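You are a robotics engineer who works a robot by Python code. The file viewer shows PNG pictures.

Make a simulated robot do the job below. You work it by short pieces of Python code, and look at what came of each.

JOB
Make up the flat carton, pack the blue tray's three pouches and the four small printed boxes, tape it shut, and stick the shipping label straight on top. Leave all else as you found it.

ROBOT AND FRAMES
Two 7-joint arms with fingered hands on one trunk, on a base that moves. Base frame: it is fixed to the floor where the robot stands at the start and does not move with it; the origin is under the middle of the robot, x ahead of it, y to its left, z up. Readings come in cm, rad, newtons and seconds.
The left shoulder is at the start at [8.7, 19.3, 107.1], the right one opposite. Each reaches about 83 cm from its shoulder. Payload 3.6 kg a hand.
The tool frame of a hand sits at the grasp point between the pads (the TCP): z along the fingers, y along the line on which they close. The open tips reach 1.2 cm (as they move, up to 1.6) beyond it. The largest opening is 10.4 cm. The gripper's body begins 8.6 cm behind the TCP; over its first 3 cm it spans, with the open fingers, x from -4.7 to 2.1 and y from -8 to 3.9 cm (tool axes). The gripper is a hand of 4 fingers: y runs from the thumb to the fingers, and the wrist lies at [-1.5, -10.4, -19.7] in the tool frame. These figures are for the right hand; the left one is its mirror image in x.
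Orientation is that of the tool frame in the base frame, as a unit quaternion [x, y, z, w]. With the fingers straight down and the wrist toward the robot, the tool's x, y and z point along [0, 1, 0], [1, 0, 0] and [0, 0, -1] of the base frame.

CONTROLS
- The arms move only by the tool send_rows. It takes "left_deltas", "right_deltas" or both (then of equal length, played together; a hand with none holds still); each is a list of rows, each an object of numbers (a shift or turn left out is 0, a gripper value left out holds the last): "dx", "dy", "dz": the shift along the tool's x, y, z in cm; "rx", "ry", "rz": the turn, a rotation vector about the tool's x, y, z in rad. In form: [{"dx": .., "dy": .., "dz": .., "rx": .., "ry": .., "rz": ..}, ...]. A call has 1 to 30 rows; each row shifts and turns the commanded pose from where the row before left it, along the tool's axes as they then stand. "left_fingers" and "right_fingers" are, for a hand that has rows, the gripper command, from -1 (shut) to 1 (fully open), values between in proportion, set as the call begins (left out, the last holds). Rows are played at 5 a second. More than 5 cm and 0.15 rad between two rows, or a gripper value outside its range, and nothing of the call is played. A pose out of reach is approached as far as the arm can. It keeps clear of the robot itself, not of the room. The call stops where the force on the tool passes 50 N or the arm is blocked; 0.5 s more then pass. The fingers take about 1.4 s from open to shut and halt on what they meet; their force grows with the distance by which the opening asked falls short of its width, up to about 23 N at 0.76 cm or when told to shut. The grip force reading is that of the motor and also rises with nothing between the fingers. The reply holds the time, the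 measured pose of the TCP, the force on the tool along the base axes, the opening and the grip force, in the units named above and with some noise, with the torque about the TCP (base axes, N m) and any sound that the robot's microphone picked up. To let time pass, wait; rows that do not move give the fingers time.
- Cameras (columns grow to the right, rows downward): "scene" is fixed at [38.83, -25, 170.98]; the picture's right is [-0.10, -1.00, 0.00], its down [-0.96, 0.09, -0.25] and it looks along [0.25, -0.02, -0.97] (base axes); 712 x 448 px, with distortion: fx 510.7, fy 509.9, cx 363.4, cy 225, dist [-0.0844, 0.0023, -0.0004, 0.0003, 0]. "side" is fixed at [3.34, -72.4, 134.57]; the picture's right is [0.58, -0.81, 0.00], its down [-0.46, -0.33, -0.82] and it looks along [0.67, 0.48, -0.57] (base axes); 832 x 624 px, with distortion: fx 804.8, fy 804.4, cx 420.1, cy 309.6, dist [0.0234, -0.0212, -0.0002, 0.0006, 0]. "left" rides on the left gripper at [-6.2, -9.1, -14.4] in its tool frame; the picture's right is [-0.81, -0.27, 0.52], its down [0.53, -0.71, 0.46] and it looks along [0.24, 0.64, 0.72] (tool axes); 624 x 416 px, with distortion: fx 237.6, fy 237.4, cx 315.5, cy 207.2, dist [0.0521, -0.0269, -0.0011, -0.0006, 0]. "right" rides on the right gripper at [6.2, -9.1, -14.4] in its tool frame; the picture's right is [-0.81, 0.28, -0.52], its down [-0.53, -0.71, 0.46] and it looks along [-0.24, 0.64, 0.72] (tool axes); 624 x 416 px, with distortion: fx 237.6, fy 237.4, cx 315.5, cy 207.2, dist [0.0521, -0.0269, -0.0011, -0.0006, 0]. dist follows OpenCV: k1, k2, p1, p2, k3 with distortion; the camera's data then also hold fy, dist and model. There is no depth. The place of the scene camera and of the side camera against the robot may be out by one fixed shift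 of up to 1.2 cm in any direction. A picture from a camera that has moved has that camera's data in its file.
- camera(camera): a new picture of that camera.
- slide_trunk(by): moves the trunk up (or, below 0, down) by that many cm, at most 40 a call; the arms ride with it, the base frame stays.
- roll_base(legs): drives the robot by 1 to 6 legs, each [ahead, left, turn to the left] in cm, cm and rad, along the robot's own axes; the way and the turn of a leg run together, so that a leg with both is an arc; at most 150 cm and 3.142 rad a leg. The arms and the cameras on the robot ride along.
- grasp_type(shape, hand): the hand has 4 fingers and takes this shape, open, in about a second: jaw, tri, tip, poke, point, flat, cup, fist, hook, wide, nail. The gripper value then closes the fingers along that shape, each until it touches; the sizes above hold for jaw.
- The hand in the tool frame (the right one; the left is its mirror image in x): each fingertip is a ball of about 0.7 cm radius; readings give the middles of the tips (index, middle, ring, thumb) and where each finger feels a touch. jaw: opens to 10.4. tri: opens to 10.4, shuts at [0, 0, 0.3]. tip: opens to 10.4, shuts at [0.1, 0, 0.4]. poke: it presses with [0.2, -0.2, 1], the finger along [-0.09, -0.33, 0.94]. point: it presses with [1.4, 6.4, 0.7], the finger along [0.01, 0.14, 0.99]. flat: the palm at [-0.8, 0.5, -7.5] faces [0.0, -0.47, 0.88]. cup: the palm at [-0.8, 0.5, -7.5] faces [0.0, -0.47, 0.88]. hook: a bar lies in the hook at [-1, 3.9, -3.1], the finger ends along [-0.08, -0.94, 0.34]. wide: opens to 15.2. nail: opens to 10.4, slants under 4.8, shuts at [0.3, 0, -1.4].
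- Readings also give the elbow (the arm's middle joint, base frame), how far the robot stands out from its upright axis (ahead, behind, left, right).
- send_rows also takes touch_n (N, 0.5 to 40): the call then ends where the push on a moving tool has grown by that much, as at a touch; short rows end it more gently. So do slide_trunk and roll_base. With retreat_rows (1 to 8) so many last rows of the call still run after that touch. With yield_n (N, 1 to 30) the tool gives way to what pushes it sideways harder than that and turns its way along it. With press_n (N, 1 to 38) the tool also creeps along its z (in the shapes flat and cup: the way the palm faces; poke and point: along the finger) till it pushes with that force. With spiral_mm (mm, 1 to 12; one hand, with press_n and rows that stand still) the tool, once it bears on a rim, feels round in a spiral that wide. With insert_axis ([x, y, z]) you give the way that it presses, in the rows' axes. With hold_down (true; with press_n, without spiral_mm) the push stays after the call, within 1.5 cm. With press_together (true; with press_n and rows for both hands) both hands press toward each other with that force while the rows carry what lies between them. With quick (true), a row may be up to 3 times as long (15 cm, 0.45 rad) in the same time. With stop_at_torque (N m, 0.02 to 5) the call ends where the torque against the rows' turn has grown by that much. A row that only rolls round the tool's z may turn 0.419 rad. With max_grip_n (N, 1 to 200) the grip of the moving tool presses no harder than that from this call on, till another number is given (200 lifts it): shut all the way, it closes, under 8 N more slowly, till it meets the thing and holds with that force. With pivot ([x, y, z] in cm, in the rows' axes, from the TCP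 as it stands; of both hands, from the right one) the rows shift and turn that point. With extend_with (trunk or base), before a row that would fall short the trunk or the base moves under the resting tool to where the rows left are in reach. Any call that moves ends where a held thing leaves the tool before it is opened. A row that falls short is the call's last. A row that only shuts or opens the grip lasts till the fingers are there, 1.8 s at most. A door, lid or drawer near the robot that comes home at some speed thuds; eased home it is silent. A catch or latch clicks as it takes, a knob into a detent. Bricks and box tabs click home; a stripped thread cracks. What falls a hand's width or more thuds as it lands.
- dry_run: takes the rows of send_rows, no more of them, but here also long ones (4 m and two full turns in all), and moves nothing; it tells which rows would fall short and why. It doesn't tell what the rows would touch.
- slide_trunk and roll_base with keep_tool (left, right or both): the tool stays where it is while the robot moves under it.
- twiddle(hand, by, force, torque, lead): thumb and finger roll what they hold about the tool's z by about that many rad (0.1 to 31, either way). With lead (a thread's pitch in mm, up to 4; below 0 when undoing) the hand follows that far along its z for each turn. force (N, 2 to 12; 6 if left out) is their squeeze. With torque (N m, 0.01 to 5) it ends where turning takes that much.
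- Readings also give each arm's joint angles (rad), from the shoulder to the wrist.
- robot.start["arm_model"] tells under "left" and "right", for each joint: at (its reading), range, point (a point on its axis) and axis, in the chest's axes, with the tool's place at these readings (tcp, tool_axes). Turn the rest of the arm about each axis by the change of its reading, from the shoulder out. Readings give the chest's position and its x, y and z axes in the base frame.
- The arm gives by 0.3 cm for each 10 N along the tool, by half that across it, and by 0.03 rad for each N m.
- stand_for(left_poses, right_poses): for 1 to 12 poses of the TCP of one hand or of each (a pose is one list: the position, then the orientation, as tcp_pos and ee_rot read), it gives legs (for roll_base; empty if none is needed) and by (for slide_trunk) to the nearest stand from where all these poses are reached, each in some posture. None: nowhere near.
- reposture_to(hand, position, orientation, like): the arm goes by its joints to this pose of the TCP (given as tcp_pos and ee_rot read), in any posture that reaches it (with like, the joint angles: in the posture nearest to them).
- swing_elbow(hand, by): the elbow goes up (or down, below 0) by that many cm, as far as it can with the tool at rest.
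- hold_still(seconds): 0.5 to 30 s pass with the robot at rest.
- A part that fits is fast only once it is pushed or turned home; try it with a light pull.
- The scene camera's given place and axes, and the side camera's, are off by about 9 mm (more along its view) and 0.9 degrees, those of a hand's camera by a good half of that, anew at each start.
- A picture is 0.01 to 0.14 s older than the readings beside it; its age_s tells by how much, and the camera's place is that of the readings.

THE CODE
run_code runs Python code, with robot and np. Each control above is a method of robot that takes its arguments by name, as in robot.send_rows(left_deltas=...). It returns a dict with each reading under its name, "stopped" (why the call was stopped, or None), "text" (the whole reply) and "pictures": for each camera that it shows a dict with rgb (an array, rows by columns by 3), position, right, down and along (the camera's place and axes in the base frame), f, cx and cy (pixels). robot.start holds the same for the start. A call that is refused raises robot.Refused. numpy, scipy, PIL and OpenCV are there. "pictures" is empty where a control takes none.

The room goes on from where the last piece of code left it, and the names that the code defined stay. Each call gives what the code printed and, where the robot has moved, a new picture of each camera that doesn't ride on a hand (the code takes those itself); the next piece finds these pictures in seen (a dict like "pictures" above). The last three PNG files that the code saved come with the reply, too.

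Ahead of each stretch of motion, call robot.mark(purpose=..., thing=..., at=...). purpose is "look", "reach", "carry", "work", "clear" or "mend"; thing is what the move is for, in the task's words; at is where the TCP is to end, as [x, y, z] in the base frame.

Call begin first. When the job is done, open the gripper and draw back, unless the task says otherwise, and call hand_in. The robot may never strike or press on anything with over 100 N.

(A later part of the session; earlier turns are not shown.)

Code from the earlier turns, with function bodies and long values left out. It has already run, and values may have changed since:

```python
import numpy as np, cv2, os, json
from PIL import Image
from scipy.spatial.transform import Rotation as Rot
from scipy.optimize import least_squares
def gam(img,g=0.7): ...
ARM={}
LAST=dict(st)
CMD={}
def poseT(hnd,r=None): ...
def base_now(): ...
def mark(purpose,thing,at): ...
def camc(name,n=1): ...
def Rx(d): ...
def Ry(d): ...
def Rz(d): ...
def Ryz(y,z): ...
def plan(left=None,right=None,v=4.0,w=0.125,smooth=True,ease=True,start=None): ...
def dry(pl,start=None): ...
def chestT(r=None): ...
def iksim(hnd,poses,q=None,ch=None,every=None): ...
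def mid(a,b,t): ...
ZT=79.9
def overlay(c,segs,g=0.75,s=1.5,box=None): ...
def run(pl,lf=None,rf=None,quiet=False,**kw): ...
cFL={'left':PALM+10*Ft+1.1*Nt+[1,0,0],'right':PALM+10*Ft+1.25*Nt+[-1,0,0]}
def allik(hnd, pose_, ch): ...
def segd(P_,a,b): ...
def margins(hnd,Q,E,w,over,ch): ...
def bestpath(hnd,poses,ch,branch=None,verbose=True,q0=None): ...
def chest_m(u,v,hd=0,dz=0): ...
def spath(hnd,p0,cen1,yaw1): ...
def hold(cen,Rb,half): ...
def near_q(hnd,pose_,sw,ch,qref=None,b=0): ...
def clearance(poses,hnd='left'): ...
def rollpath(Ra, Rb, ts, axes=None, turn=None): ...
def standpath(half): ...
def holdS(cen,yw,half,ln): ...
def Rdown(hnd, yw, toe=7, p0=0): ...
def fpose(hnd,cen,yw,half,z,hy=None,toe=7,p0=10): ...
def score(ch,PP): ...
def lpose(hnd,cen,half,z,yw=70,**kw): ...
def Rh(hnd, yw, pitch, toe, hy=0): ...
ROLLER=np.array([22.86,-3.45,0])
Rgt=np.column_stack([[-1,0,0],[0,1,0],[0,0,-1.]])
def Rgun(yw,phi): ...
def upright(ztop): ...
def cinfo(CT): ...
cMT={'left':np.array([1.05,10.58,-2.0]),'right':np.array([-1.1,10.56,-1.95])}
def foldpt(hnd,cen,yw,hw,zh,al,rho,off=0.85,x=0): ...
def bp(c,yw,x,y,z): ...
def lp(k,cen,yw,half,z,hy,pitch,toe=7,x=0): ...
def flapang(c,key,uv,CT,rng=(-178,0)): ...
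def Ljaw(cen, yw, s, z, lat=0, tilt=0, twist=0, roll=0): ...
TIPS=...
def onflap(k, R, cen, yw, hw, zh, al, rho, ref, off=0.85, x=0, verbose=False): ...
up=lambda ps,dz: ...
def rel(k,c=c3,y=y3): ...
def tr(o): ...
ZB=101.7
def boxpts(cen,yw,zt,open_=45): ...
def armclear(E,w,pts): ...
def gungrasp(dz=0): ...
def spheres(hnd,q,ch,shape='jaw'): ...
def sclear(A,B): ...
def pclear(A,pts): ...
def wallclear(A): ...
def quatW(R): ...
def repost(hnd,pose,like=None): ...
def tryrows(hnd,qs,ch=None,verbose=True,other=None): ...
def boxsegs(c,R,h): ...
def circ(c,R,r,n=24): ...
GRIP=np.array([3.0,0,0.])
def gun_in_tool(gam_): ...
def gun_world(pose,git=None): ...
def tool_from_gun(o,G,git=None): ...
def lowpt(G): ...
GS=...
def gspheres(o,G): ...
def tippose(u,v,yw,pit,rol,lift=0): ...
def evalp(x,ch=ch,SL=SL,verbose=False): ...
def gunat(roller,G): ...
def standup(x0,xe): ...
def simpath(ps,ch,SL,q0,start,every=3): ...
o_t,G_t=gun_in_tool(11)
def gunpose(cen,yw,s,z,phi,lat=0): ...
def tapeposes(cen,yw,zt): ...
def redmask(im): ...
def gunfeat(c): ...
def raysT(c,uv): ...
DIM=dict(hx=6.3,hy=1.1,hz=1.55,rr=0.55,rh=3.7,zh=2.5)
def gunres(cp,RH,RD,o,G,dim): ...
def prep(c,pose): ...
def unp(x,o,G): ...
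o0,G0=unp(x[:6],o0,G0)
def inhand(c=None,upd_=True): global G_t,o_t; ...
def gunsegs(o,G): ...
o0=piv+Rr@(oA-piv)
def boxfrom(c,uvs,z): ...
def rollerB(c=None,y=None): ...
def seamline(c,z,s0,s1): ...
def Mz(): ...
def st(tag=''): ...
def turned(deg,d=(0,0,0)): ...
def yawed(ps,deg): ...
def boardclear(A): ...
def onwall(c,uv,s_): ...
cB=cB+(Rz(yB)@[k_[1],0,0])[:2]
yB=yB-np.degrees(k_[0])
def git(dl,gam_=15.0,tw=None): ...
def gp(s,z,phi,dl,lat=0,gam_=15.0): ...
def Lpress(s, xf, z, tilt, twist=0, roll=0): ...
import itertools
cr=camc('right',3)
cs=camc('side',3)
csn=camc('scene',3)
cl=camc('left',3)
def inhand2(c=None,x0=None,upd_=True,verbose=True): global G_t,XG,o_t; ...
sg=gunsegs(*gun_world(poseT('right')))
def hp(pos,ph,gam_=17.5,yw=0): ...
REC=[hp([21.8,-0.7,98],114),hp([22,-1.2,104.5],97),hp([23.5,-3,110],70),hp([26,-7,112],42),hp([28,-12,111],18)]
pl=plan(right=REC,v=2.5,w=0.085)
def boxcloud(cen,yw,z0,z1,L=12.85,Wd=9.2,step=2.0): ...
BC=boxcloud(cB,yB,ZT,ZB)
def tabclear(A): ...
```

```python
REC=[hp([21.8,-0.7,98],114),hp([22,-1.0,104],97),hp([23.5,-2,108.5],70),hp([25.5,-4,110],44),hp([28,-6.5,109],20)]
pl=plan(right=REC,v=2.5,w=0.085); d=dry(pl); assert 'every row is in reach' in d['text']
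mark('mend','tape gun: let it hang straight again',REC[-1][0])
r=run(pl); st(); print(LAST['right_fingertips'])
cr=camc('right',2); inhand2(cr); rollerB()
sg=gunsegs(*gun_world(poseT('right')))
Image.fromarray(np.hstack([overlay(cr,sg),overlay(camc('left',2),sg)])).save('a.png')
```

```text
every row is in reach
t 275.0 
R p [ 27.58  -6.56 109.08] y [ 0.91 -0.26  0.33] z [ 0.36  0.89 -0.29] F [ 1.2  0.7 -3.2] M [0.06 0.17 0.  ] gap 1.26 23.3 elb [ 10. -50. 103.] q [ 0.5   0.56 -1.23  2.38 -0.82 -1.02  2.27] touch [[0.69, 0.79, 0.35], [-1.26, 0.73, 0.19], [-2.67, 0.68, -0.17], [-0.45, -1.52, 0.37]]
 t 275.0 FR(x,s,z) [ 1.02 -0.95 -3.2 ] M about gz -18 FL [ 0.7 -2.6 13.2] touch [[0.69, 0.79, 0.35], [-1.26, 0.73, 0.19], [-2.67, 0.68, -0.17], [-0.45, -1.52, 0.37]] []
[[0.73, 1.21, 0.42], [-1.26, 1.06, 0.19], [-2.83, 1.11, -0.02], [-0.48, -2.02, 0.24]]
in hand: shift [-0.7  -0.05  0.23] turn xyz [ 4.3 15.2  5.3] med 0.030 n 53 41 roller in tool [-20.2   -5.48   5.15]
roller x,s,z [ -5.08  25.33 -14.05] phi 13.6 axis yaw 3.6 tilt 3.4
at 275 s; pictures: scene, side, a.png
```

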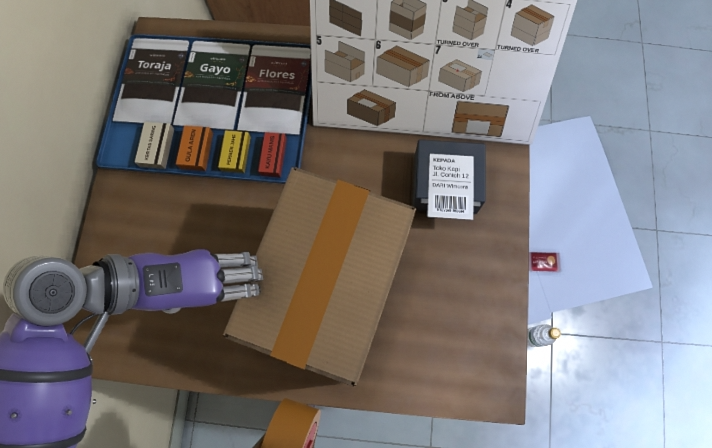

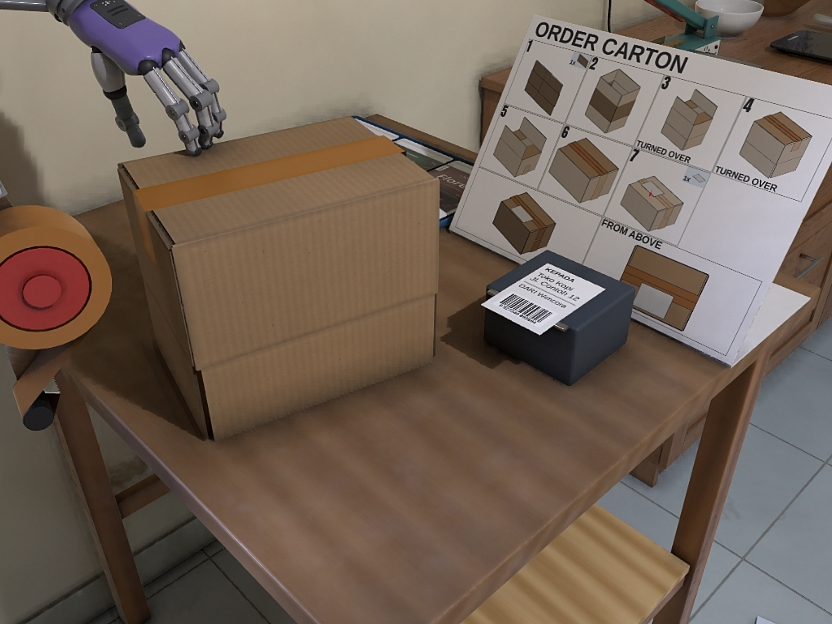

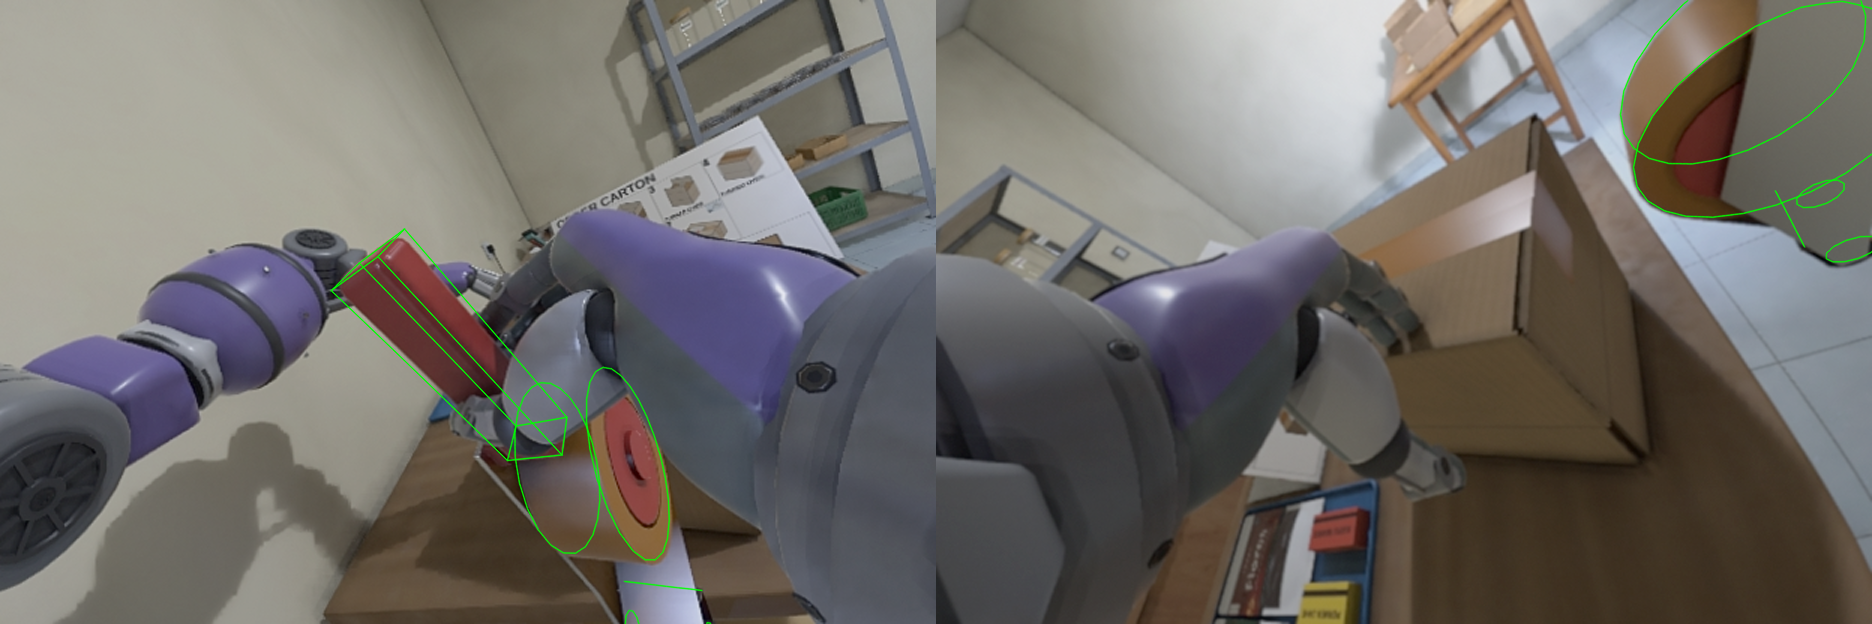

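```python
print(TIPS,cMT,cFL,GRIP,Rgt)
S20=camc('scene',4); D20=camc('side',4)
Image.fromarray(cv2.resize(gam(S20['rgb'],0.8)[140:420,200:450],None,fx=4,fy=4,interpolation=cv2.INTER_CUBIC)).save('a.png')
```

```text
{'left': array([[-1.22,  9.6 , -2.42],
       [ 1.03, 10.58, -2.  ],
       [ 3.25,  9.7 , -2.38],
       [-3.99,  5.7 , -4.75]]), 'right': array([[ 1.2 ,  9.62, -2.5 ],
       [-1.1 , 10.56, -1.95],
       [-3.27,  9.83, -2.37],
       [ 4.1 ,  5.67, -4.74]])} {'left': array([ 1.05, 10.58, -2.  ]), 'right': array([-1.1 , 10.56, -1.95])} {'left': array([ 1.  ,  8.8 , -1.82]), 'right': array([-1.  ,  8.73, -1.69])} [3. 0. 0.] [[-1.  0.  0.]
 [ 0.  1.  0.]
 [ 0.  0. -1.]]
at 275 s; pictures: a.png
```

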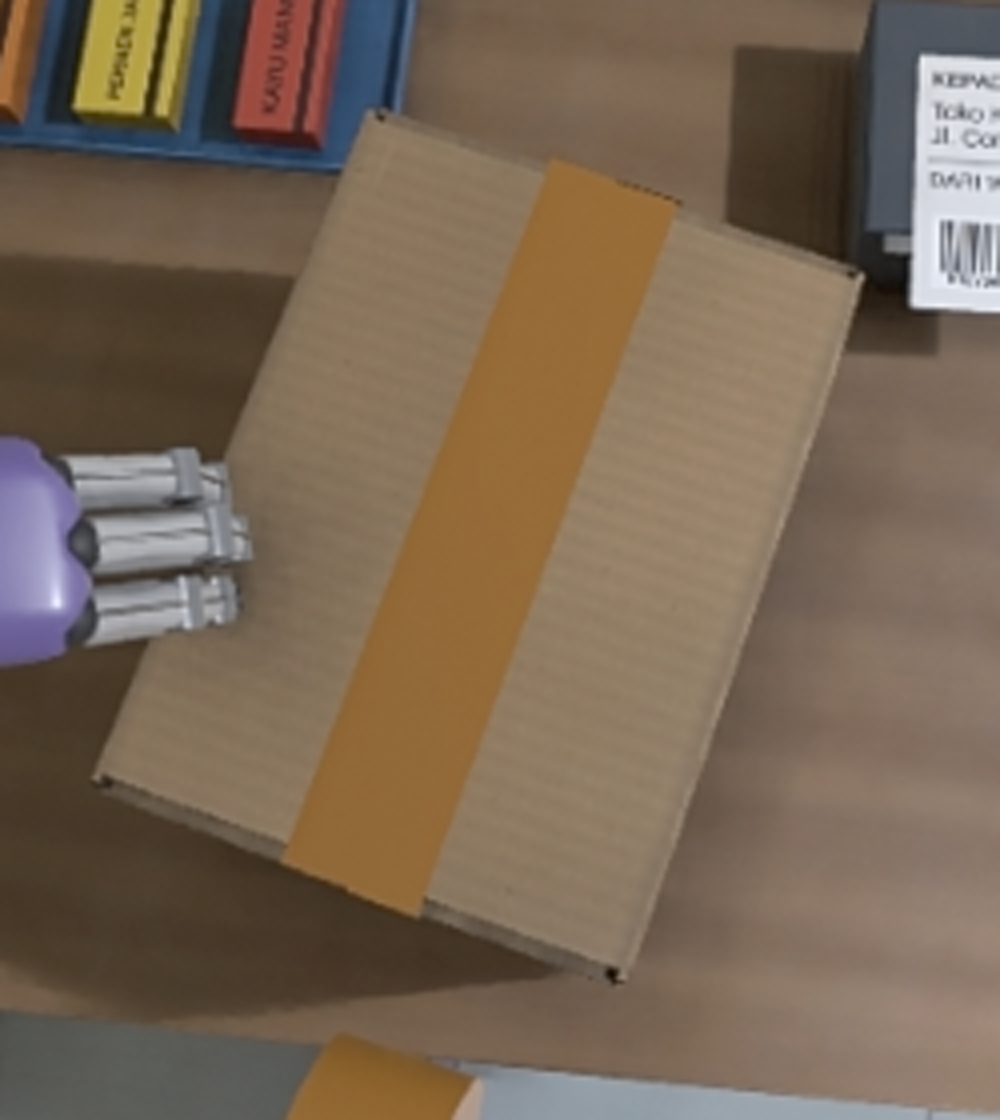

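```python
f=lambda x,y:(200+(x+.5)/4-.5,140+(y+.5)/4-.5)
cB1,yB1=boxfrom(S20,[f(866,272),f(626,983),f(92,781),f(372,107)],101.9)
# box frame for the turn: X left, Y toward robot, Z up at the start; turn about X by angle a
def jawwall(hnd,piv,Rb,psi,tx,ty,half=9.2,gap=7.0):
    sg=1 if hnd=='left' else -1
    # psi: direction of the wrist's offset round the axis: 0 toward robot(+Y), 90 up
    R0=Ryz([0,-1,0],[-sg,0,0])            # tool y away from the robot, z into the wall
    R=Rb@Rx(psi)@R0@Rx(tx)@Ry(ty*sg)
    h=gap/2+0.75; tp=np.array([[-0.6*sg,h,0.38],[1.1*sg,h,0.38],[2.75*sg,h+.1,0],[0,-h,0.28]])
    n=Rb@[sg,0,0]; d=(tp@R.T)@n; w=np.exp(-(d-d.min())/0.35); c=(w@tp)/w.sum(); c=0.5*c+0.5*(tp[[0,3]].mean(0) if abs(tx)<5 else c)
    p=piv+n*half-R@c; p=p+n*(0.7+half-((p-piv+tp@R.T)@n).min())
    return p,R
def turnposes(hnd,c0,y0,c1,y1,sgn,psi,tx,ty,n=7,dep=7.0,**kw):
    out=[]
    for t in np.linspace(0,1,n):
        a=sgn*180*t; z=np.interp(t,[0,0.15,0.35,0.7,0.85,1],[101.7-dep,100.5,101,96.5,94,ZT+dep+0.3]); c=np.array(c0)+(np.array(c1)-c0)*t
        out.append(jawwall(hnd,np.r_[c,z],Rz(y0+(y1-y0)*t)@Rx(a),psi,tx,ty,**kw))
    return out
import time; t0=time.time(); RES={}
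stands=list(itertools.product([4,14],[-8,0],[-15],[-18,-8,1.7]))
for hnd in('left','right'):
    for sgn,psi,tx in itertools.product([1,-1],[-45,-10,190,225],[-25,0,20]):
        ps=turnposes(hnd,cB1,yB1,cB1,yB1,sgn,psi,tx,0,n=7)
        for sd in stands:
            Q,m,c,E=bestpath(hnd,ps,chest_m(*sd),0,False); RES[hnd,sgn,psi,tx,sd]=(m.min(),c,Q)
    print(time.time()-t0)
out=[]
for sgn in(1,-1):
    for sd in stands:
        b={h:max(((RES[k][0] if RES[k][1]<1e5 else -9,k[2],k[3]) for k in RES if k[0]==h and k[1]==sgn and k[4]==sd)) for h in('left','right')}
        out.append((min(b['left'][0],b['right'][0]),sgn,sd,np.round(b['left'],2),np.round(b['right'],2)))
for x in sorted(out,key=lambda x:-x[0])[:12]: print(x)
```

```text
centre [ 55.15 -11.25] yaw 74.3 (ends 74.1) L 25.09 W 18.56
174.87956309318542
355.52428340911865
(np.float64(0.28285160730474135), 1, (14, -8, -15, -8), array([  0.28, -45.  ,  20.  ]), array([  0.4, 225. ,  20. ]))
(np.float64(0.2740728014897498), 1, (14, 0, -15, 1.7), array([  0.27, -45.  ,  20.  ]), array([  0.37, -45.  ,  20.  ]))
(np.float64(0.26526846901581), 1, (14, 0, -15, -8), array([  0.27, 225.  ,  20.  ]), array([  0.34, -10.  ,  20.  ]))
(np.float64(0.23445876051268089), 1, (4, -8, -15, -18), array([  0.23, -45.  ,  20.  ]), array([  0.29, 225.  ,  20.  ]))
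(np.float64(0.1996910829125791), 1, (14, -8, -15, -18), array([  0.2, -45. ,  20. ]), array([  0.24, 225.  ,  20.  ]))
(np.float64(0.17284351089237981), -1, (14, -8, -15, -18), array([  0.17, 190.  ,  20.  ]), array([  0.24, -10.  ,   0.  ]))
(np.float64(0.079173344962428), 1, (14, -8, -15, 1.7), array([  0.08, -45.  ,  20.  ]), array([  0.37, -45.  ,  20.  ]))
(np.float64(0.05972120099774325), -1, (4, -8, -15, -18), array([  0.06, 190.  ,  20.  ]), array([  0.27, -10.  ,   0.  ]))
(np.float64(0.05436769278549125), -1, (14, 0, -15, -8), array([  0.06, 190.  ,   0.  ]), array([  0.05, 190.  ,   0.  ]))
(np.float64(0.025596908661364992), -1, (14, -8, -15, -8), array([  0.03, 190.  ,  20.  ]), array([  0.27, -10.  ,   0.  ]))
(np.float64(0.014968337415295116), -1, (14, 0, -15, -18), array([  0.01, 225.  ,  20.  ]), array([  0.27, -10.  ,   0.  ]))
(np.float64(0.013759747950099932), 1, (14, 0, -15, -18), array([  0.01, -45.  ,   0.  ]), array([  0.23, 190.  ,  20.  ]))
at 275 s; pictures: none, as the robot has not moved
```

```python
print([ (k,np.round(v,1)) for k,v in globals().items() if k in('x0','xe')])
th_=np.linspace(0,2*np.pi,24,endpoint=False)
GH=np.vstack([np.c_[22.86+1.25*np.cos(th_),-3.45+1.25*np.sin(th_),np.full(24,z)] for z in(-2.6,2.5)]+[np.c_[12.38+5.35*np.cos(th_),2.65+5.35*np.sin(th_),np.full(24,z)] for z in(-2.4,2.5)]+[[[x,y,z] for x in(-6.4,6.4) for y in(-1.1,1.1) for z in(-1.7,1.7)],[[5.5,-2,-2.6],[5.5,2,-2.6],[14,4,-2.6]]])
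TIPG=np.array([22.86,-3.45,-2.6])
def ontable(uv,G,lift=0,git_=None):
    o=np.array([uv[0],uv[1],0])-G@TIPG; o[2]=ZT+lift-(GH@G.T)[:,2].min(); return tool_from_gun(o,G,git_),o,G
def hang(yw,phi=0): return Rgun(yw,phi)
PRN=np.array([(u,v,z) for u in np.linspace(68,83,8) for v in np.linspace(-37,-23,8) for z in(82,87.3)])
BC=boxcloud(cB1,yB1,ZT,ZB)
gI=(o_t,G_t); ch=chestT()
def parkpath(tip,yl,yh,n=6):
    Gh=hang(yh,-3); Gl=Rz(yl); return [ontable(tip,mid(Gh,Gl,t),0,gI) for t in np.linspace(0,1,n)]
for tip,yl,yh in [((60,-41),-25,75),((60,-41),-25,95),((58,-41),-35,80),((63,-41),-10,95),((56,-41),-40,70)]:
    P=parkpath(tip,yl,yh); S0=P[0][0]
    way=[hp([29,-16,109],12,15),(np.array([40,-33,106.5]),mid(hp([0,0,0],12,15)[1],S0[1],0.6)),up(S0,1.5)]
    pl=plan(right=way,v=3,w=0.1); pl2=plan(right=[p[0] for p in P],start={'right':way[-1]},v=2.5,w=0.1); al=pl['right']+pl2['right']
    o=iksim('right',al); rg=ARM['right']['rng']; Q=np.array([x[0] for x in o])
    SG=[gspheres(*gun_world(p_)) for p_ in al]; SA=[spheres('right',q,ch) for q in Q]
    print(tip,yl,yh,'err %.1f'%max(x[1] for x in o),'marg %.2f'%np.minimum(Q-rg[:,0],rg[:,1]-Q).min(),'box g %.1f a %.1f'%(min(pclear(A,BC) for A in SG),min(pclear(A,BC) for A in SA)),'prn %.1f'%min(pclear(A,PRN) for A in SG),'tab arm %.1f'%min(tabclear(A[:-2]) for A in SA),'handle',P[-1][1].round(1),'low',[int(np.argmin((GH@p[2].T)[:,2])//24) for p in P])
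    print('   q hang',Q[len(pl['right'])].round(2),'end',Q[-1].round(2),'elb',o[-1][2].round(0),'wr',o[-1][3].round(0))
```

```text
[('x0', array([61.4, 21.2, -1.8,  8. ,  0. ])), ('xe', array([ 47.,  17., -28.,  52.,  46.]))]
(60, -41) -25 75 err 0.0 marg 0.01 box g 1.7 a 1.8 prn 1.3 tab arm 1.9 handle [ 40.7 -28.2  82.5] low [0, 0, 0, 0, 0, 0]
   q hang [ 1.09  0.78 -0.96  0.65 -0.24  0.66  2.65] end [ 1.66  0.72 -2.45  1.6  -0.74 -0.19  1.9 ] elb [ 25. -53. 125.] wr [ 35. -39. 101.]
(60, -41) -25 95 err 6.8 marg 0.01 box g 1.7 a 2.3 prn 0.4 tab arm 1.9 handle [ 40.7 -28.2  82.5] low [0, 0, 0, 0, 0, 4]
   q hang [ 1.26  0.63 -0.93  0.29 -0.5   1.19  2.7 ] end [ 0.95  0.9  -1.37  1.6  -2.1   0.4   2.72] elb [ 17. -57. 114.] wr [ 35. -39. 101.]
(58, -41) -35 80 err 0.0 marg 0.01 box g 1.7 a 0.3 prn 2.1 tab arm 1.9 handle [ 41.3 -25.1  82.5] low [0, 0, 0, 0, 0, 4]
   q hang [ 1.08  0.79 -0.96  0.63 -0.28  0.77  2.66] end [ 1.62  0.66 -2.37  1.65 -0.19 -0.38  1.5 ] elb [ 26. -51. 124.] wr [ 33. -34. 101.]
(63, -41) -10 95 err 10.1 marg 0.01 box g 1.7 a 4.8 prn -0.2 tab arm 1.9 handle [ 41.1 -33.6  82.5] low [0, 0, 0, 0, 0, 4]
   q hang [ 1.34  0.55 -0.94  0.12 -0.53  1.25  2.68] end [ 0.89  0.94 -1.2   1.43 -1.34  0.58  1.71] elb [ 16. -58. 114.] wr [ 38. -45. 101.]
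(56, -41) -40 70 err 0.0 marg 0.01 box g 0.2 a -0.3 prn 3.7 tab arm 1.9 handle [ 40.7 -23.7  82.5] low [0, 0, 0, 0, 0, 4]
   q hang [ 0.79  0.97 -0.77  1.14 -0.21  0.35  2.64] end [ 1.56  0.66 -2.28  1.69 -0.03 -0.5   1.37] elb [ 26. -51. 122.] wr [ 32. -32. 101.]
at 275 s; pictures: none, as the robot has not moved
```

```python
def rel(pose,s_from,s_to):
    # pose riding with the base from stand s_from to s_to (u,v,hd,dz)
    Rr=Rz(s_to[2]-s_from[2]); p=Rr@(pose[0]-[s_from[0],s_from[1],s_from[3]])+[s_to[0],s_to[1],s_to[3]]; return p,Rr@pose[1]
def stand_now():
    p,h=base_now(); return (p[0],p[1],np.degrees(h),chestT()[0][2]-128.17)
def keepsim(hnd,pose,q,s0,s1,n=10):
    for t in np.linspace(0,1,n+1)[1:]:
        o=iksim(hnd,[pose],q,chest_m(*(np.array(s0)+t*(np.array(s1)-np.array(s0)))))[-1]; q=o[0]
    return o
def chain(hnd,start,way,q,ch,v=3,w=0.12):
    pl=plan(**{hnd:way},start={hnd:start},v=v,w=w)[hnd]; o=iksim(hnd,pl,q,ch); rg=ARM[hnd]['rng']; Q=np.array([x[0] for x in o])
    m=np.minimum(Q-rg[:,0],rg[:,1]-Q); return dict(pl=pl,o=o,Q=Q,err=max(x[1] for x in o),m=m.min(),mj=int(m.min(0).argmin()),q=Q[-1],end=pl[-1],q6=np.abs(Q[:,5]).min(),dq=np.abs(np.diff(np.vstack([q,Q]),axis=0)).max())
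s0=stand_now(); print(s0); ch0=chestT(); qR=np.array(LAST['right_joint angles']); qL=np.array(LAST['left_joint angles'])
for sd in [(13,-4,-15,1.7),(13,0,-15,1.7),(13,-8,-15,1.7),(10,-4,-25,1.7)]:
  ch=chest_m(*sd)
  for tip,yl,yh in [((61,-41),-20,70),((61,-41),-20,90),((62,-41.5),-12,85)]:
    P=parkpath(tip,yl,yh); S0=up(P[0][0],2.5); Sr=rel(S0,sd,s0)
    A=chain('right',CMD['right'],[hp([30,-17,109],12,15),Sr],qR,ch0)
    B=chain('right',S0,[p[0] for p in P],A['q'],ch,2.5,0.1)
    SG=[gspheres(*gun_world(p_)) for p_ in B['pl']]; SA=[spheres('right',q,ch) for q in B['Q']]
    print(sd,tip,yl,yh,'A err %.1f m %.2f q6 %.2f'%(A['err'],A['m'],A['q6']),A['q'].round(2),'| B err %.1f m %.2f q6 %.2f dq %.2f'%(B['err'],B['m'],B['q6'],B['dq']),B['q'].round(2),'box %.1f %.1f prn %.1f'%(min(pclear(x,BC) for x in SG),min(pclear(x,BC) for x in SA),min(pclear(x,PRN) for x in SG)))
```

```text
(np.float64(-5.976236409402014), np.float64(-18.19850538860095), np.float64(8.112450645843012), np.float64(1.75))
(13, -4, -15, 1.7) (61, -41) -20 70 A err 0.0 m 0.03 q6 0.03 [ 1.1   0.9  -1.12  1.   -0.22  0.69  2.69] | B err 0.0 m 0.34 q6 0.41 dq 0.10 [ 0.98  1.12 -1.51  1.83 -1.43  0.41  1.75] box 4.0 2.5 prn 1.0
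(13, -4, -15, 1.7) (61, -41) -20 90 A err 2.2 m 0.00 q6 0.03 [ 1.38  0.45 -1.2   0.03 -0.38  1.48  2.6 ] | B err 2.1 m 0.00 q6 0.41 dq 0.28 [ 0.97  1.12 -1.5   1.83 -1.43  0.41  1.75] box 4.3 3.1 prn 0.4
(13, -4, -15, 1.7) (62, -41.5) -12 85 A err 1.6 m 0.03 q6 0.06 [ 1.36  0.48 -1.2   0.1  -0.34  1.38  2.62] | B err 1.6 m 0.07 q6 0.62 dq 0.26 [ 0.89  1.13 -1.35  1.71 -1.18  0.62  1.37] box 5.4 5.0 prn 0.6
(13, 0, -15, 1.7) (61, -41) -20 70 A err 0.0 m 0.03 q6 0.04 [ 1.15  0.83 -1.1   0.74 -0.26  0.88  2.7 ] | B err 0.0 m 0.34 q6 0.51 dq 0.13 [ 0.86  1.16 -1.35  1.74 -1.24  0.51  1.5 ] box 4.0 2.5 prn 1.0
(13, 0, -15, 1.7) (61, -41) -20 90 A err 4.9 m 0.00 q6 0.02 [ 1.39  0.49 -1.15  0.03 -0.42  1.53  2.62] | B err 165.3 m 0.00 q6 0.50 dq 2.14 [ 0.59 -0.4  -1.59  0.03 -1.45  0.97 -3.  ] box 4.3 -5.4 prn 0.4
(13, 0, -15, 1.7) (62, -41.5) -12 85 A err 4.3 m 0.03 q6 0.06 [ 1.37  0.52 -1.15  0.09 -0.39  1.43  2.63] | B err 170.3 m 0.00 q6 0.38 dq 2.37 [ 1.49 -0.4  -1.68  0.03 -1.58  1.8  -3.  ] box 5.4 -6.1 prn 0.6
(13, -8, -15, 1.7) (61, -41) -20 70 A err 0.0 m 0.03 q6 0.02 [ 1.07  0.93 -1.13  1.19 -0.2   0.54  2.69] | B err 0.0 m 0.36 q6 0.30 dq 0.11 [ 1.15  1.06 -1.75  1.9  -1.73  0.3   2.12] box 4.0 2.5 prn 1.0
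(13, -8, -15, 1.7) (61, -41) -20 90 A err 0.0 m 0.03 q6 0.03 [ 1.32  0.55 -1.24  0.37 -0.31  1.27  2.64] | B err 0.0 m 0.36 q6 0.31 dq 0.22 [ 1.12  1.06 -1.72  1.9  -1.73  0.31  2.11] box 4.3 3.1 prn 0.4
(13, -8, -15, 1.7) (62, -41.5) -12 85 A err 0.0 m 0.03 q6 0.06 [ 1.28  0.64 -1.24  0.55 -0.28  1.1   2.67] | B err 0.0 m 0.35 q6 0.51 dq 0.18 [ 1.    1.09 -1.52  1.79 -1.31  0.51  1.55] box 5.4 5.0 prn 0.6
(10, -4, -25, 1.7) (61, -41) -20 70 A err 0.0 m 0.02 q6 0.06 [ 1.37  0.34 -1.34  0.22 -0.19  1.03  2.64] | B err 0.0 m 0.21 q6 0.46 dq 0.29 [ 1.27  0.83 -1.77  1.62 -1.23  0.46  1.62] box 4.0 2.5 prn 1.0
(10, -4, -25, 1.7) (61, -41) -20 90 A err 7.4 m 0.02 q6 0.05 [ 1.43  0.26 -1.37  0.09 -0.26  1.4   2.64] | B err 154.1 m 0.00 q6 1.30 dq 0.91 [ 2.59 -0.4  -1.    0.03  0.23  2.01 -0.46] box 4.3 -6.3 prn 0.4
(10, -4, -25, 1.7) (62, -41.5) -12 85 A err 6.7 m 0.02 q6 0.07 [ 1.42  0.3  -1.37  0.15 -0.25  1.29  2.65] | B err 6.7 m 0.12 q6 0.69 dq 0.35 [ 1.22  0.84 -1.63  1.49 -1.08  0.69  1.31] box 5.4 5.0 prn 0.6
at 275 s; pictures: none, as the robot has not moved
```

```python
def bodyclear(A,ch): return (segd(A[3:,:3],ch[0]-8*ch[1][:,2],ch[0]-50*ch[1][:,2])-14.3-A[3:,3]).min()
def evalturn(hnd,start,q,ch,sgn,psi,tx,ty,c1=None,y1=None,pre=None):
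    ps=turnposes(hnd,cB1,yB1,cB1 if c1 is None else c1,yB1 if y1 is None else y1,sgn,psi,tx,ty,n=13,gap=5)
    n=Rz(yB1)@[1 if hnd=='left' else -1,0,0]; P0_=(ps[0][0]+n*3,ps[0][1])
    A=chain(hnd,start,(pre or [])+[P0_,ps[0]],q,ch,4,0.15)
    if A['err']>0.5: return None
    B=chain(hnd,ps[0],ps[1:],A['q'],ch,4,0.15)
    S=[spheres(hnd,x,ch) for x in np.vstack([A['Q'][::2],B['Q'][::2],B['Q'][-1:]])]
    return dict(A=A,B=B,wall=min(wallclear(x) for x in S),tab=min(tabclear(x[:11]) for x in S[2:]),body=min(bodyclear(x,ch) for x in S),ps=ps)
t0=time.time(); OUT=[]
Lup=up(poseT('left'),5)
for sd in [(13,-6,-15,1.7),(13,-6,-15,-8)]:
    ch=chest_m(*sd); ql=keepsim('left',Lup,qL,s0,sd)[0]
    P=parkpath((60,-41),-22,65); S0=up(P[0][0],2.5); Sr=rel(S0,sd,s0)
    A=chain('right',CMD['right'],[hp([30,-17,109],12,15),Sr],qR,ch0); B=chain('right',S0,[p[0] for p in P],A['q'],ch,2.5,0.1)
    print(sd,'ql',ql.round(2),'park',A['err'],B['err'],B['q'].round(2),round(B['m'],2))
    for hnd,stt,q,pre in(('left',Lup,ql,None),('right',B['end'],B['q'],[up(B['end'],6)])):
        for sgn,psi,tx in itertools.product([1,-1],[-40,-10,195,220],[0,20,40]):
            e=evalturn(hnd,stt,q,ch,sgn,psi,tx,0,pre=pre)
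            if e and e['B']['err']<0.5:
                OUT.append((sd,hnd,sgn,psi,tx,e)); print(hnd,sgn,psi,tx,'nA',len(e['A']['pl']),'m %.2f j%d q6 %.2f dq %.2f wall %.1f tab %.1f body %.1f'%(e['B']['m'],e['B']['mj']+1,e['B']['q6'],e['B']['dq'],e['wall'],e['tab'],e['body']),e['A']['q'].round(1),e['B']['q'].round(1))
    print(time.time()-t0)
```

```text
(13, -6, -15, 1.7) ql [ 0.35  1.21 -0.12  2.39  1.45 -1.02 -0.31] park 1.4219313332673695e-06 9.281771386137959e-14 [ 1.05  1.1  -1.64  1.91 -1.72  0.32  2.09] 0.37
left 1 -40 0 nA 13 m 0.14 j6 q6 0.51 dq 0.34 wall -6.9 tab 0.9 body 13.7 [ 0.4  0.4 -0.1  1.   2.5 -1.5 -1.1] [ 1.2  0.4 -1.3  0.2  2.3 -1.9  1.7]
left 1 -40 40 nA 10 m 0.00 j4 q6 1.60 dq 0.32 wall -6.7 tab 0.3 body 18.6 [ 0.8  0.6 -0.5  0.8  2.3 -1.7 -1.1] [ 0.9  0.4 -0.8  0.   2.5 -1.9  1.6]
left 1 -10 40 nA 13 m 0.30 j6 q6 1.55 dq 0.19 wall -6.7 tab -1.8 body 18.8 [ 0.8  0.6 -0.6  0.7  2.3 -1.7 -0.6] [ 0.8  0.5 -0.8  0.5  2.5 -1.7  2.3]
right 1 195 20 nA 14 m 0.39 j6 q6 0.87 dq 0.16 wall 56.3 tab 2.4 body 20.3 [ 0.9  0.5 -1.   0.8 -0.6  1.6 -0.2] [ 0.9  0.7 -1.5  1.2  0.2  0.9  2.4]
right 1 195 40 nA 13 m 0.28 j4 q6 0.95 dq 0.24 wall 55.2 tab 0.4 body 16.9 [ 0.7  0.7 -0.9  1.4 -0.6  1.1 -0.1] [ 1.   0.3 -1.6  0.3 -0.   1.6  2.6]
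right 1 220 20 nA 13 m 0.24 j7 q6 0.73 dq 0.16 wall 56.4 tab 3.1 body 19.3 [ 0.9  0.4 -1.1  0.7 -0.4  1.7  0.1] [ 1.1  0.7 -1.8  1.3  0.4  0.8  2.8]
right 1 220 40 nA 11 m 0.04 j7 q6 0.96 dq 0.24 wall 55.4 tab -0.4 body 16.5 [ 0.7  0.8 -1.   1.4 -0.5  1.   0.3] [ 1.   0.3 -1.9  0.3  0.3  1.6  3. ]
right -1 -40 20 nA 14 m 0.40 j6 q6 1.09 dq 0.17 wall 56.2 tab 4.1 body 18.7 [ 0.7  0.7 -1.2  1.2  0.   1.1  1.6] [ 0.8  0.4 -0.9  0.8 -0.9  1.5 -1.1]
right -1 -40 40 nA 13 m 0.61 j6 q6 0.97 dq 0.21 wall 55.2 tab -0.2 body 15.9 [ 1.   0.7 -1.3  1.1 -0.3  1.2  1.9] [ 0.6  0.4 -0.6  0.9 -0.8  1.4 -1.3]
right -1 -10 20 nA 17 m 0.10 j4 q6 0.85 dq 0.24 wall 56.2 tab -0.3 body 16.5 [ 0.8  0.8 -1.2  1.4  0.   0.8  2.1] [ 1.   0.2 -1.   0.1 -0.8  1.8 -0.9]
right -1 -10 40 nA 16 m 0.69 j7 q6 1.01 dq 0.20 wall 55.2 tab -1.8 body 16.8 [ 1.   0.7 -1.4  1.1 -0.2  1.2  2.4] [ 0.6  0.5 -0.7  1.  -0.7  1.3 -0.7]
right -1 220 20 nA 13 m 0.27 j7 q6 0.97 dq 0.23 wall 56.2 tab 3.1 body 15.3 [ 0.9  0.4 -1.1  0.7 -0.4  1.7  0.1] [ 0.4  0.5 -0.5  1.3 -1.1  1.  -2.7]
19.56847381591797
(13, -6, -15, -8) ql [ 0.75  1.21  0.06  2.47  1.69 -1.28 -0.14] park 9.903474630325193e-07 4.767751919230875e-07 [ 1.82  1.27 -2.14  2.25 -1.91  0.33  2.48] 0.26
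left 1 -40 0 nA 13 m 0.27 j6 q6 0.51 dq 0.21 wall -7.8 tab 0.8 body 12.6 [ 0.3  0.3  0.2  1.5  2.3 -1.3 -0.8] [ 1.1  0.8 -0.9  1.2  2.2 -1.7  2.2]
left 1 -40 20 nA 11 m 0.42 j5 q6 1.02 dq 0.19 wall -5.9 tab 4.1 body 18.1 [ 0.4  0.6  0.   1.5  2.3 -1.4 -0.7] [ 1.   0.9 -0.9  1.2  2.4 -1.6  2.1]
left 1 -40 40 nA 10 m 0.32 j5 q6 1.42 dq 0.17 wall -5.9 tab -0.2 body 18.4 [ 0.7  0.7 -0.2  1.4  2.3 -1.6 -0.7] [ 0.6  0.8 -0.5  1.2  2.5 -1.5  2.1]
left 1 -10 0 nA 14 m 0.01 j6 q6 0.65 dq 0.26 wall -7.2 tab 0.6 body 15.1 [ 0.2  0.5  0.2  1.8  2.1 -1.  -0.1] [ 1.3  0.6 -1.3  0.7  2.5 -2.   2.4]
left 1 -10 20 nA 13 m 0.26 j6 q6 1.05 dq 0.19 wall -5.9 tab -0.5 body 17.9 [ 0.4  0.7  0.   1.6  2.3 -1.3 -0.2] [ 1.1  0.8 -0.9  1.   2.5 -1.8  2.6]
left 1 -10 40 nA 13 m 0.31 j5 q6 1.38 dq 0.17 wall -5.9 tab -1.8 body 18.2 [ 0.7  0.7 -0.3  1.3  2.3 -1.6 -0.2] [ 0.6  0.8 -0.5  1.3  2.5 -1.4  2.6]
left 1 195 20 nA 15 m 0.12 j6 q6 1.11 dq 0.16 wall -5.9 tab 2.5 body 17.6 [ 0.9  0.6 -0.3  1.1  2.3 -1.9 -2.9] [ 0.5  0.9 -0.4  1.5  2.5 -1.1 -0.1]
left 1 195 40 nA 13 m 0.35 j6 q6 1.51 dq 0.19 wall -6.0 tab 0.4 body 17.6 [ 0.5  0.5  0.1  1.6  2.1 -1.7 -2.7] [ 0.8  0.7 -0.6  1.   2.4 -1.6 -0.1]
left 1 220 20 nA 13 m 0.21 j6 q6 1.03 dq 0.19 wall -5.9 tab 3.1 body 17.8 [ 0.9  0.7 -0.4  1.1  2.5 -1.8 -2.6] [ 0.5  1.  -0.5  1.5  2.5 -1.1  0.4]
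left 1 220 40 nA 11 m 0.35 j5 q6 1.51 dq 0.18 wall -6.0 tab -0.4 body 17.9 [ 0.6  0.6  0.1  1.6  2.1 -1.6 -2.3] [ 0.8  0.7 -0.6  1.   2.5 -1.6  0.3]
right 1 -40 0 nA 16 m 0.15 j3 q6 0.04 dq 0.36 wall 56.1 tab 0.9 body 19.6 [ 1.1  0.9 -1.6  1.7  0.8  1.   1. ] [ 1.5  0.8 -1.7  1.4  2.6 -1.2  2.2]
right 1 -10 0 nA 18 m 0.10 j3 q6 0.03 dq 0.49 wall 56.1 tab 0.6 body 19.5 [ 1.   1.1 -1.4  2.   1.1  0.5  1.2] [ 1.3  0.6 -1.3  1.   2.6 -1.7  2.6]
right 1 195 0 nA 16 m 0.30 j6 q6 0.52 dq 0.12 wall 56.1 tab 2.0 body 20.8 [ 1.5  0.6 -1.6  1.1 -0.1  1.7 -0.2] [ 1.3  1.  -1.9  1.9  1.4  0.5  1.3]
right 1 195 20 nA 14 m 0.46 j3 q6 0.74 dq 0.13 wall 56.3 tab 2.4 body 20.8 [ 1.4  0.8 -1.5  1.4 -0.1  1.3 -0.2] [ 1.5  0.9 -2.1  1.7  0.7  0.7  2. ]
right 1 195 40 nA 13 m 0.41 j3 q6 0.73 dq 0.18 wall 55.2 tab 0.4 body 20.4 [ 1.3  1.1 -1.4  1.8 -0.1  0.8 -0.3] [ 1.6  0.7 -2.2  1.3  0.4  1.2  2.4]
right 1 220 0 nA 15 m 0.27 j6 q6 0.11 dq 0.12 wall 56.1 tab 1.4 body 20.8 [ 1.4  0.6 -1.6  1.   0.1  1.8  0.1] [ 1.3  1.1 -1.7  2.   1.7  0.1  1.4]
right 1 220 20 nA 13 m 0.34 j3 q6 0.62 dq 0.13 wall 56.4 tab 3.1 body 20.9 [ 1.4  0.8 -1.6  1.4  0.   1.3  0.1] [ 1.7  0.9 -2.2  1.7  0.7  0.7  2.5]
right 1 220 40 nA 11 m 0.25 j7 q6 0.76 dq 0.18 wall 55.4 tab -0.4 body 20.9 [ 1.3  1.1 -1.5  1.8 -0.   0.8  0.2] [ 1.6  0.7 -2.3  1.3  0.6  1.2  2.8]
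right -1 -40 0 nA 16 m 0.30 j6 q6 0.98 dq 0.11 wall 56.6 tab 0.9 body 20.7 [ 1.1  0.9 -1.6  1.7  0.8  1.   1. ] [ 1.3  0.7 -1.4  1.4 -0.8  1.3 -0.8]
right -1 -40 20 nA 14 m 0.73 j6 q6 0.88 dq 0.15 wall 56.2 tab 4.1 body 20.8 [ 1.3  1.  -1.7  1.7  0.5  0.9  1.4] [ 1.1  0.8 -1.2  1.4 -0.6  1.2 -1. ]
right -1 -40 40 nA 13 m 0.64 j4 q6 0.75 dq 0.17 wall 55.2 tab -0.2 body 20.7 [ 1.6  1.  -1.8  1.6  0.1  0.9  1.8] [ 0.8  0.8 -1.   1.5 -0.4  1.  -1.2]
right -1 -10 0 nA 18 m 0.25 j6 q6 0.57 dq 0.14 wall 56.2 tab 0.6 body 20.3 [ 1.   1.1 -1.4  2.   1.1  0.5  1.2] [ 1.3  0.6 -1.4  1.  -0.6  1.7 -0.6]
right -1 -10 20 nA 17 m 0.64 j4 q6 0.68 dq 0.15 wall 56.2 tab -0.5 body 20.4 [ 1.3  1.1 -1.7  1.8  0.5  0.7  1.9] [ 1.1  0.7 -1.2  1.2 -0.5  1.3 -0.6]
right -1 -10 40 nA 16 m 0.68 j4 q6 0.78 dq 0.17 wall 55.2 tab -1.8 body 20.4 [ 1.6  0.9 -1.8  1.6  0.2  1.   2.3] [ 0.9  0.9 -1.1  1.5 -0.3  0.9 -0.7]
right -1 195 0 nA 16 m 0.30 j5 q6 0.00 dq 0.33 wall 56.2 tab 3.2 body 20.8 [ 1.5  0.6 -1.6  1.1 -0.1  1.7 -0.2] [ 0.7  1.  -1.1  1.9 -2.5 -0.2 -1.2]
right -1 195 20 nA 14 m 0.06 j7 q6 0.54 dq 0.22 wall 56.2 tab 2.4 body 17.9 [ 1.4  0.8 -1.5  1.4 -0.1  1.3 -0.2] [ 0.4  0.6 -0.3  1.7 -1.   0.9 -2.9]
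right -1 195 40 nA 13 m 0.00 j7 q6 0.74 dq 0.17 wall 55.2 tab 0.4 body 17.0 [ 1.3  1.1 -1.4  1.8 -0.1  0.8 -0.3] [ 0.6  0.4 -0.3  1.3 -1.1  1.5 -3. ]
right -1 220 0 nA 15 m 0.27 j6 q6 0.02 dq 0.25 wall 56.5 tab 1.4 body 20.9 [ 1.4  0.6 -1.6  1.   0.1  1.8  0.1] [ 1.1  1.1 -1.4  2.  -2.1  0.  -1.1]
right -1 220 20 nA 13 m 0.32 j7 q6 0.60 dq 0.22 wall 56.2 tab 3.1 body 20.9 [ 1.4  0.8 -1.6  1.4  0.   1.3  0.1] [ 0.7  0.9 -0.9  1.7 -0.7  0.6 -2.7]
right -1 220 40 nA 11 m 0.23 j7 q6 0.73 dq 0.16 wall 55.2 tab -0.4 body 20.9 [ 1.3  1.1 -1.5  1.8 -0.   0.8  0.2] [ 0.8  0.6 -0.7  1.3 -0.7  1.3 -2.8]
42.416484355926514
at 275 s; pictures: none, as the robot has not moved
```

```python
for sd in [(13,-12,-10,-7),(13,-16,-5,-7),(10,-14,-5,-7),(14,-14,-10,-3),(10,-14,-5,-12),(14,-18,0,-6)]:
    ch=chest_m(*sd); ql=keepsim('left',Lup,qL,s0,sd)[0]
    P=parkpath((60,-41),-22,65); S0=up(P[0][0],2.5); Sr=rel(S0,sd,s0)
    A=chain('right',CMD['right'],[hp([30,-17,109],12,15),Sr],qR,ch0); B=chain('right',S0,[p[0] for p in P],A['q'],ch,2.5,0.1)
    print(sd,'ql',ql.round(2),'wall %.1f'%wallclear(spheres('left',ql,ch)),'park %.1f %.1f'%(A['err'],B['err']),B['q'].round(2),round(B['m'],2),'Sr',Sr[0].round(0))
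    for hnd,stt,q,pre,opts in(('left',Lup,ql,None,[(1,-40,20),(1,-35,28),(1,205,25)]),('right',B['end'],B['q'],[up(B['end'],6)],[(1,195,20),(1,210,20)])):
        for sgn,psi,tx in opts:
            e=evalturn(hnd,stt,q,ch,sgn,psi,tx,0,pre=pre)
            if e: print('   ',hnd,sgn,psi,tx,'err %.1f m %.2f j%d q6 %.2f dq %.2f wall %.1f (B %.1f) tab %.1f body %.1f'%(e['B']['err'],e['B']['m'],e['B']['mj']+1,e['B']['q6'],e['B']['dq'],e['wall'],min(wallclear(spheres(hnd,x,ch)) for x in e['B']['Q']),e['tab'],e['body']),e['A']['q'].round(1),e['B']['q'].round(1))
```

```text
(13, -12, -10, -7) ql [ 0.54  1.24  0.2   2.37  1.8  -1.27 -0.39] wall -2.5 park 0.0 1.4 [ 1.96  1.11 -2.44  2.35  0.21 -0.34  0.46] 0.0 Sr [ 52. -34. 113.]
    left 1 -40 20 err 0.0 m 0.25 j6 q6 1.18 dq 0.18 wall -2.1 (B -0.0) tab 4.1 body 20.3 [ 0.5  0.6 -0.1  1.3  2.4 -1.6 -0.8] [ 1.1  0.8 -1.   0.9  2.4 -1.8  2. ]
    left 1 -35 28 err 0.0 m 0.29 j6 q6 1.36 dq 0.18 wall -2.2 (B 1.8) tab 1.8 body 21.6 [ 0.6  0.7 -0.2  1.2  2.4 -1.6 -0.7] [ 1.   0.8 -0.9  0.9  2.5 -1.7  2.1]
    left 1 205 25 err 0.0 m 0.11 j6 q6 1.39 dq 0.18 wall -1.9 (B 4.6) tab 2.6 body 21.3 [ 0.9  0.7 -0.4  1.   2.4 -1.9 -2.8] [ 0.7  0.8 -0.5  1.2  2.5 -1.4  0.1]
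(13, -16, -5, -7) ql [ 0.67  1.21  0.09  2.26  1.86 -1.33 -0.52] wall 0.7 park 0.0 0.0 [ 1.74  1.14 -2.25  2.42  0.14 -0.51  0.52] 0.08 Sr [ 49. -35. 113.]
    left 1 -40 20 err 0.0 m 0.13 j6 q6 1.30 dq 0.18 wall 1.1 (B 3.6) tab 4.1 body 22.0 [ 0.7  0.6 -0.2  1.1  2.4 -1.7 -0.8] [ 1.3  0.7 -1.2  0.7  2.5 -1.9  1.9]
    left 1 -35 28 err 0.0 m 0.14 j6 q6 1.48 dq 0.18 wall 1.0 (B 5.5) tab 1.8 body 23.7 [ 0.8  0.7 -0.4  1.1  2.5 -1.7 -0.8] [ 1.2  0.7 -1.1  0.7  2.5 -1.9  2. ]
(10, -14, -5, -7) ql [ 0.93  1.08 -0.14  2.18  1.75 -1.4  -0.48] wall 0.9 park 0.0 0.0 [ 1.92  1.12 -2.39  2.33  0.2  -0.38  0.54] 0.01 Sr [ 53. -36. 113.]
    left 1 -40 20 err 1.3 m 0.00 j4 q6 1.30 dq 0.42 wall 1.1 (B 3.5) tab 4.3 body 21.4 [ 0.8  0.6 -0.3  1.   2.4 -1.7 -0.8] [ 1.4  0.3 -1.3  0.   2.5 -2.   1.7]
    left 1 -35 28 err 0.0 m 0.00 j6 q6 1.48 dq 0.23 wall 1.2 (B 5.3) tab 1.8 body 22.7 [ 1.   0.6 -0.5  0.9  2.4 -1.7 -0.8] [ 1.3  0.5 -1.2  0.3  2.5 -2.   1.9]
    right 1 195 20 err 0.0 m 0.33 j3 q6 0.76 dq 0.14 wall 56.3 (B 56.3) tab 2.4 body 16.5 [ 1.7  0.8 -2.1  1.5  0.4  1.1 -0.6] [ 1.6  0.9 -2.2  1.8  1.2  0.8  1.7]
    right 1 210 20 err 0.0 m 0.33 j3 q6 0.66 dq 0.16 wall 56.3 (B 56.4) tab 3.4 body 16.5 [ 1.6  0.8 -2.1  1.5  0.4  1.2 -0.4] [ 1.6  0.9 -2.2  1.8  1.2  0.7  1.9]
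(14, -14, -10, -3) ql [ 0.16  1.21  0.38  2.35  1.77 -1.2  -0.54] wall -1.1 park 0.0 0.0 [ 1.71  0.99 -2.38  2.25 -0.07 -0.38  0.72] 0.11 Sr [ 50. -32. 109.]
    left 1 -40 20 err 0.0 m 0.14 j6 q6 1.24 dq 0.20 wall -0.8 (B 2.3) tab 4.1 body 20.7 [ 0.5  0.6 -0.2  1.1  2.5 -1.7 -1. ] [ 1.1  0.7 -1.1  0.6  2.4 -1.9  1.8]
    left 1 -35 28 err 0.0 m 0.15 j6 q6 1.43 dq 0.18 wall -0.9 (B 4.3) tab 1.8 body 22.3 [ 0.7  0.7 -0.3  1.   2.4 -1.7 -0.9] [ 1.   0.7 -1.1  0.6  2.5 -1.9  1.9]
    right 1 195 20 err 0.0 m 0.50 j3 q6 0.73 dq 0.13 wall 56.3 (B 56.3) tab 2.4 body 15.0 [ 1.3  0.8 -1.6  1.4 -0.   1.1 -0.4] [ 1.3  0.8 -2.1  1.6  1.   0.7  1.7]
    right 1 210 20 err 0.0 m 0.40 j3 q6 0.67 dq 0.15 wall 56.3 (B 56.4) tab 3.4 body 15.0 [ 1.3  0.7 -1.7  1.4  0.1  1.2 -0.3] [ 1.4  0.8 -2.2  1.7  1.1  0.7  2. ]
(10, -14, -5, -12) ql [ 1.18  1.06 -0.12  2.19  1.83 -1.53 -0.36] wall 1.4 park 0.0 5.3 [ 2.02  1.27 -2.23  2.49  0.59 -0.49  0.17] 0.0 Sr [ 53. -36. 118.]
    left 1 -40 20 err 0.0 m 0.17 j6 q6 1.29 dq 0.18 wall 1.5 (B 2.5) tab 4.0 body 22.3 [ 0.8  0.6 -0.1  1.3  2.4 -1.6 -0.6] [ 1.4  0.7 -1.1  0.8  2.5 -1.8  2.1]
    left 1 -35 28 err 0.0 m 0.22 j6 q6 1.44 dq 0.18 wall 1.5 (B 3.9) tab 1.8 body 24.1 [ 0.9  0.7 -0.3  1.2  2.4 -1.6 -0.6] [ 1.3  0.8 -1.   0.9  2.5 -1.8  2.2]
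(14, -18, 0, -6) ql [ 0.79  1.13 -0.06  2.21  1.84 -1.38 -0.59] wall 2.6 park 0.0 0.0 [ 1.37  1.22 -1.96  2.46  0.08 -0.61  0.47] 0.03 Sr [ 46. -38. 112.]
    left 1 -40 20 err 1.9 m 0.00 j6 q6 1.36 dq 0.25 wall 3.0 (B 5.6) tab 4.0 body 22.4 [ 0.8  0.6 -0.4  1.   2.5 -1.7 -0.9] [ 1.4  0.4 -1.4  0.3  2.6 -2.   1.7]
    left 1 -35 28 err 0.9 m 0.00 j6 q6 1.55 dq 0.22 wall 3.0 (B 7.4) tab 1.7 body 22.6 [ 1.   0.7 -0.6  0.9  2.5 -1.8 -0.9] [ 1.3  0.5 -1.3  0.3  2.6 -2.   1.9]
at 275 s; pictures: none, as the robot has not moved
```

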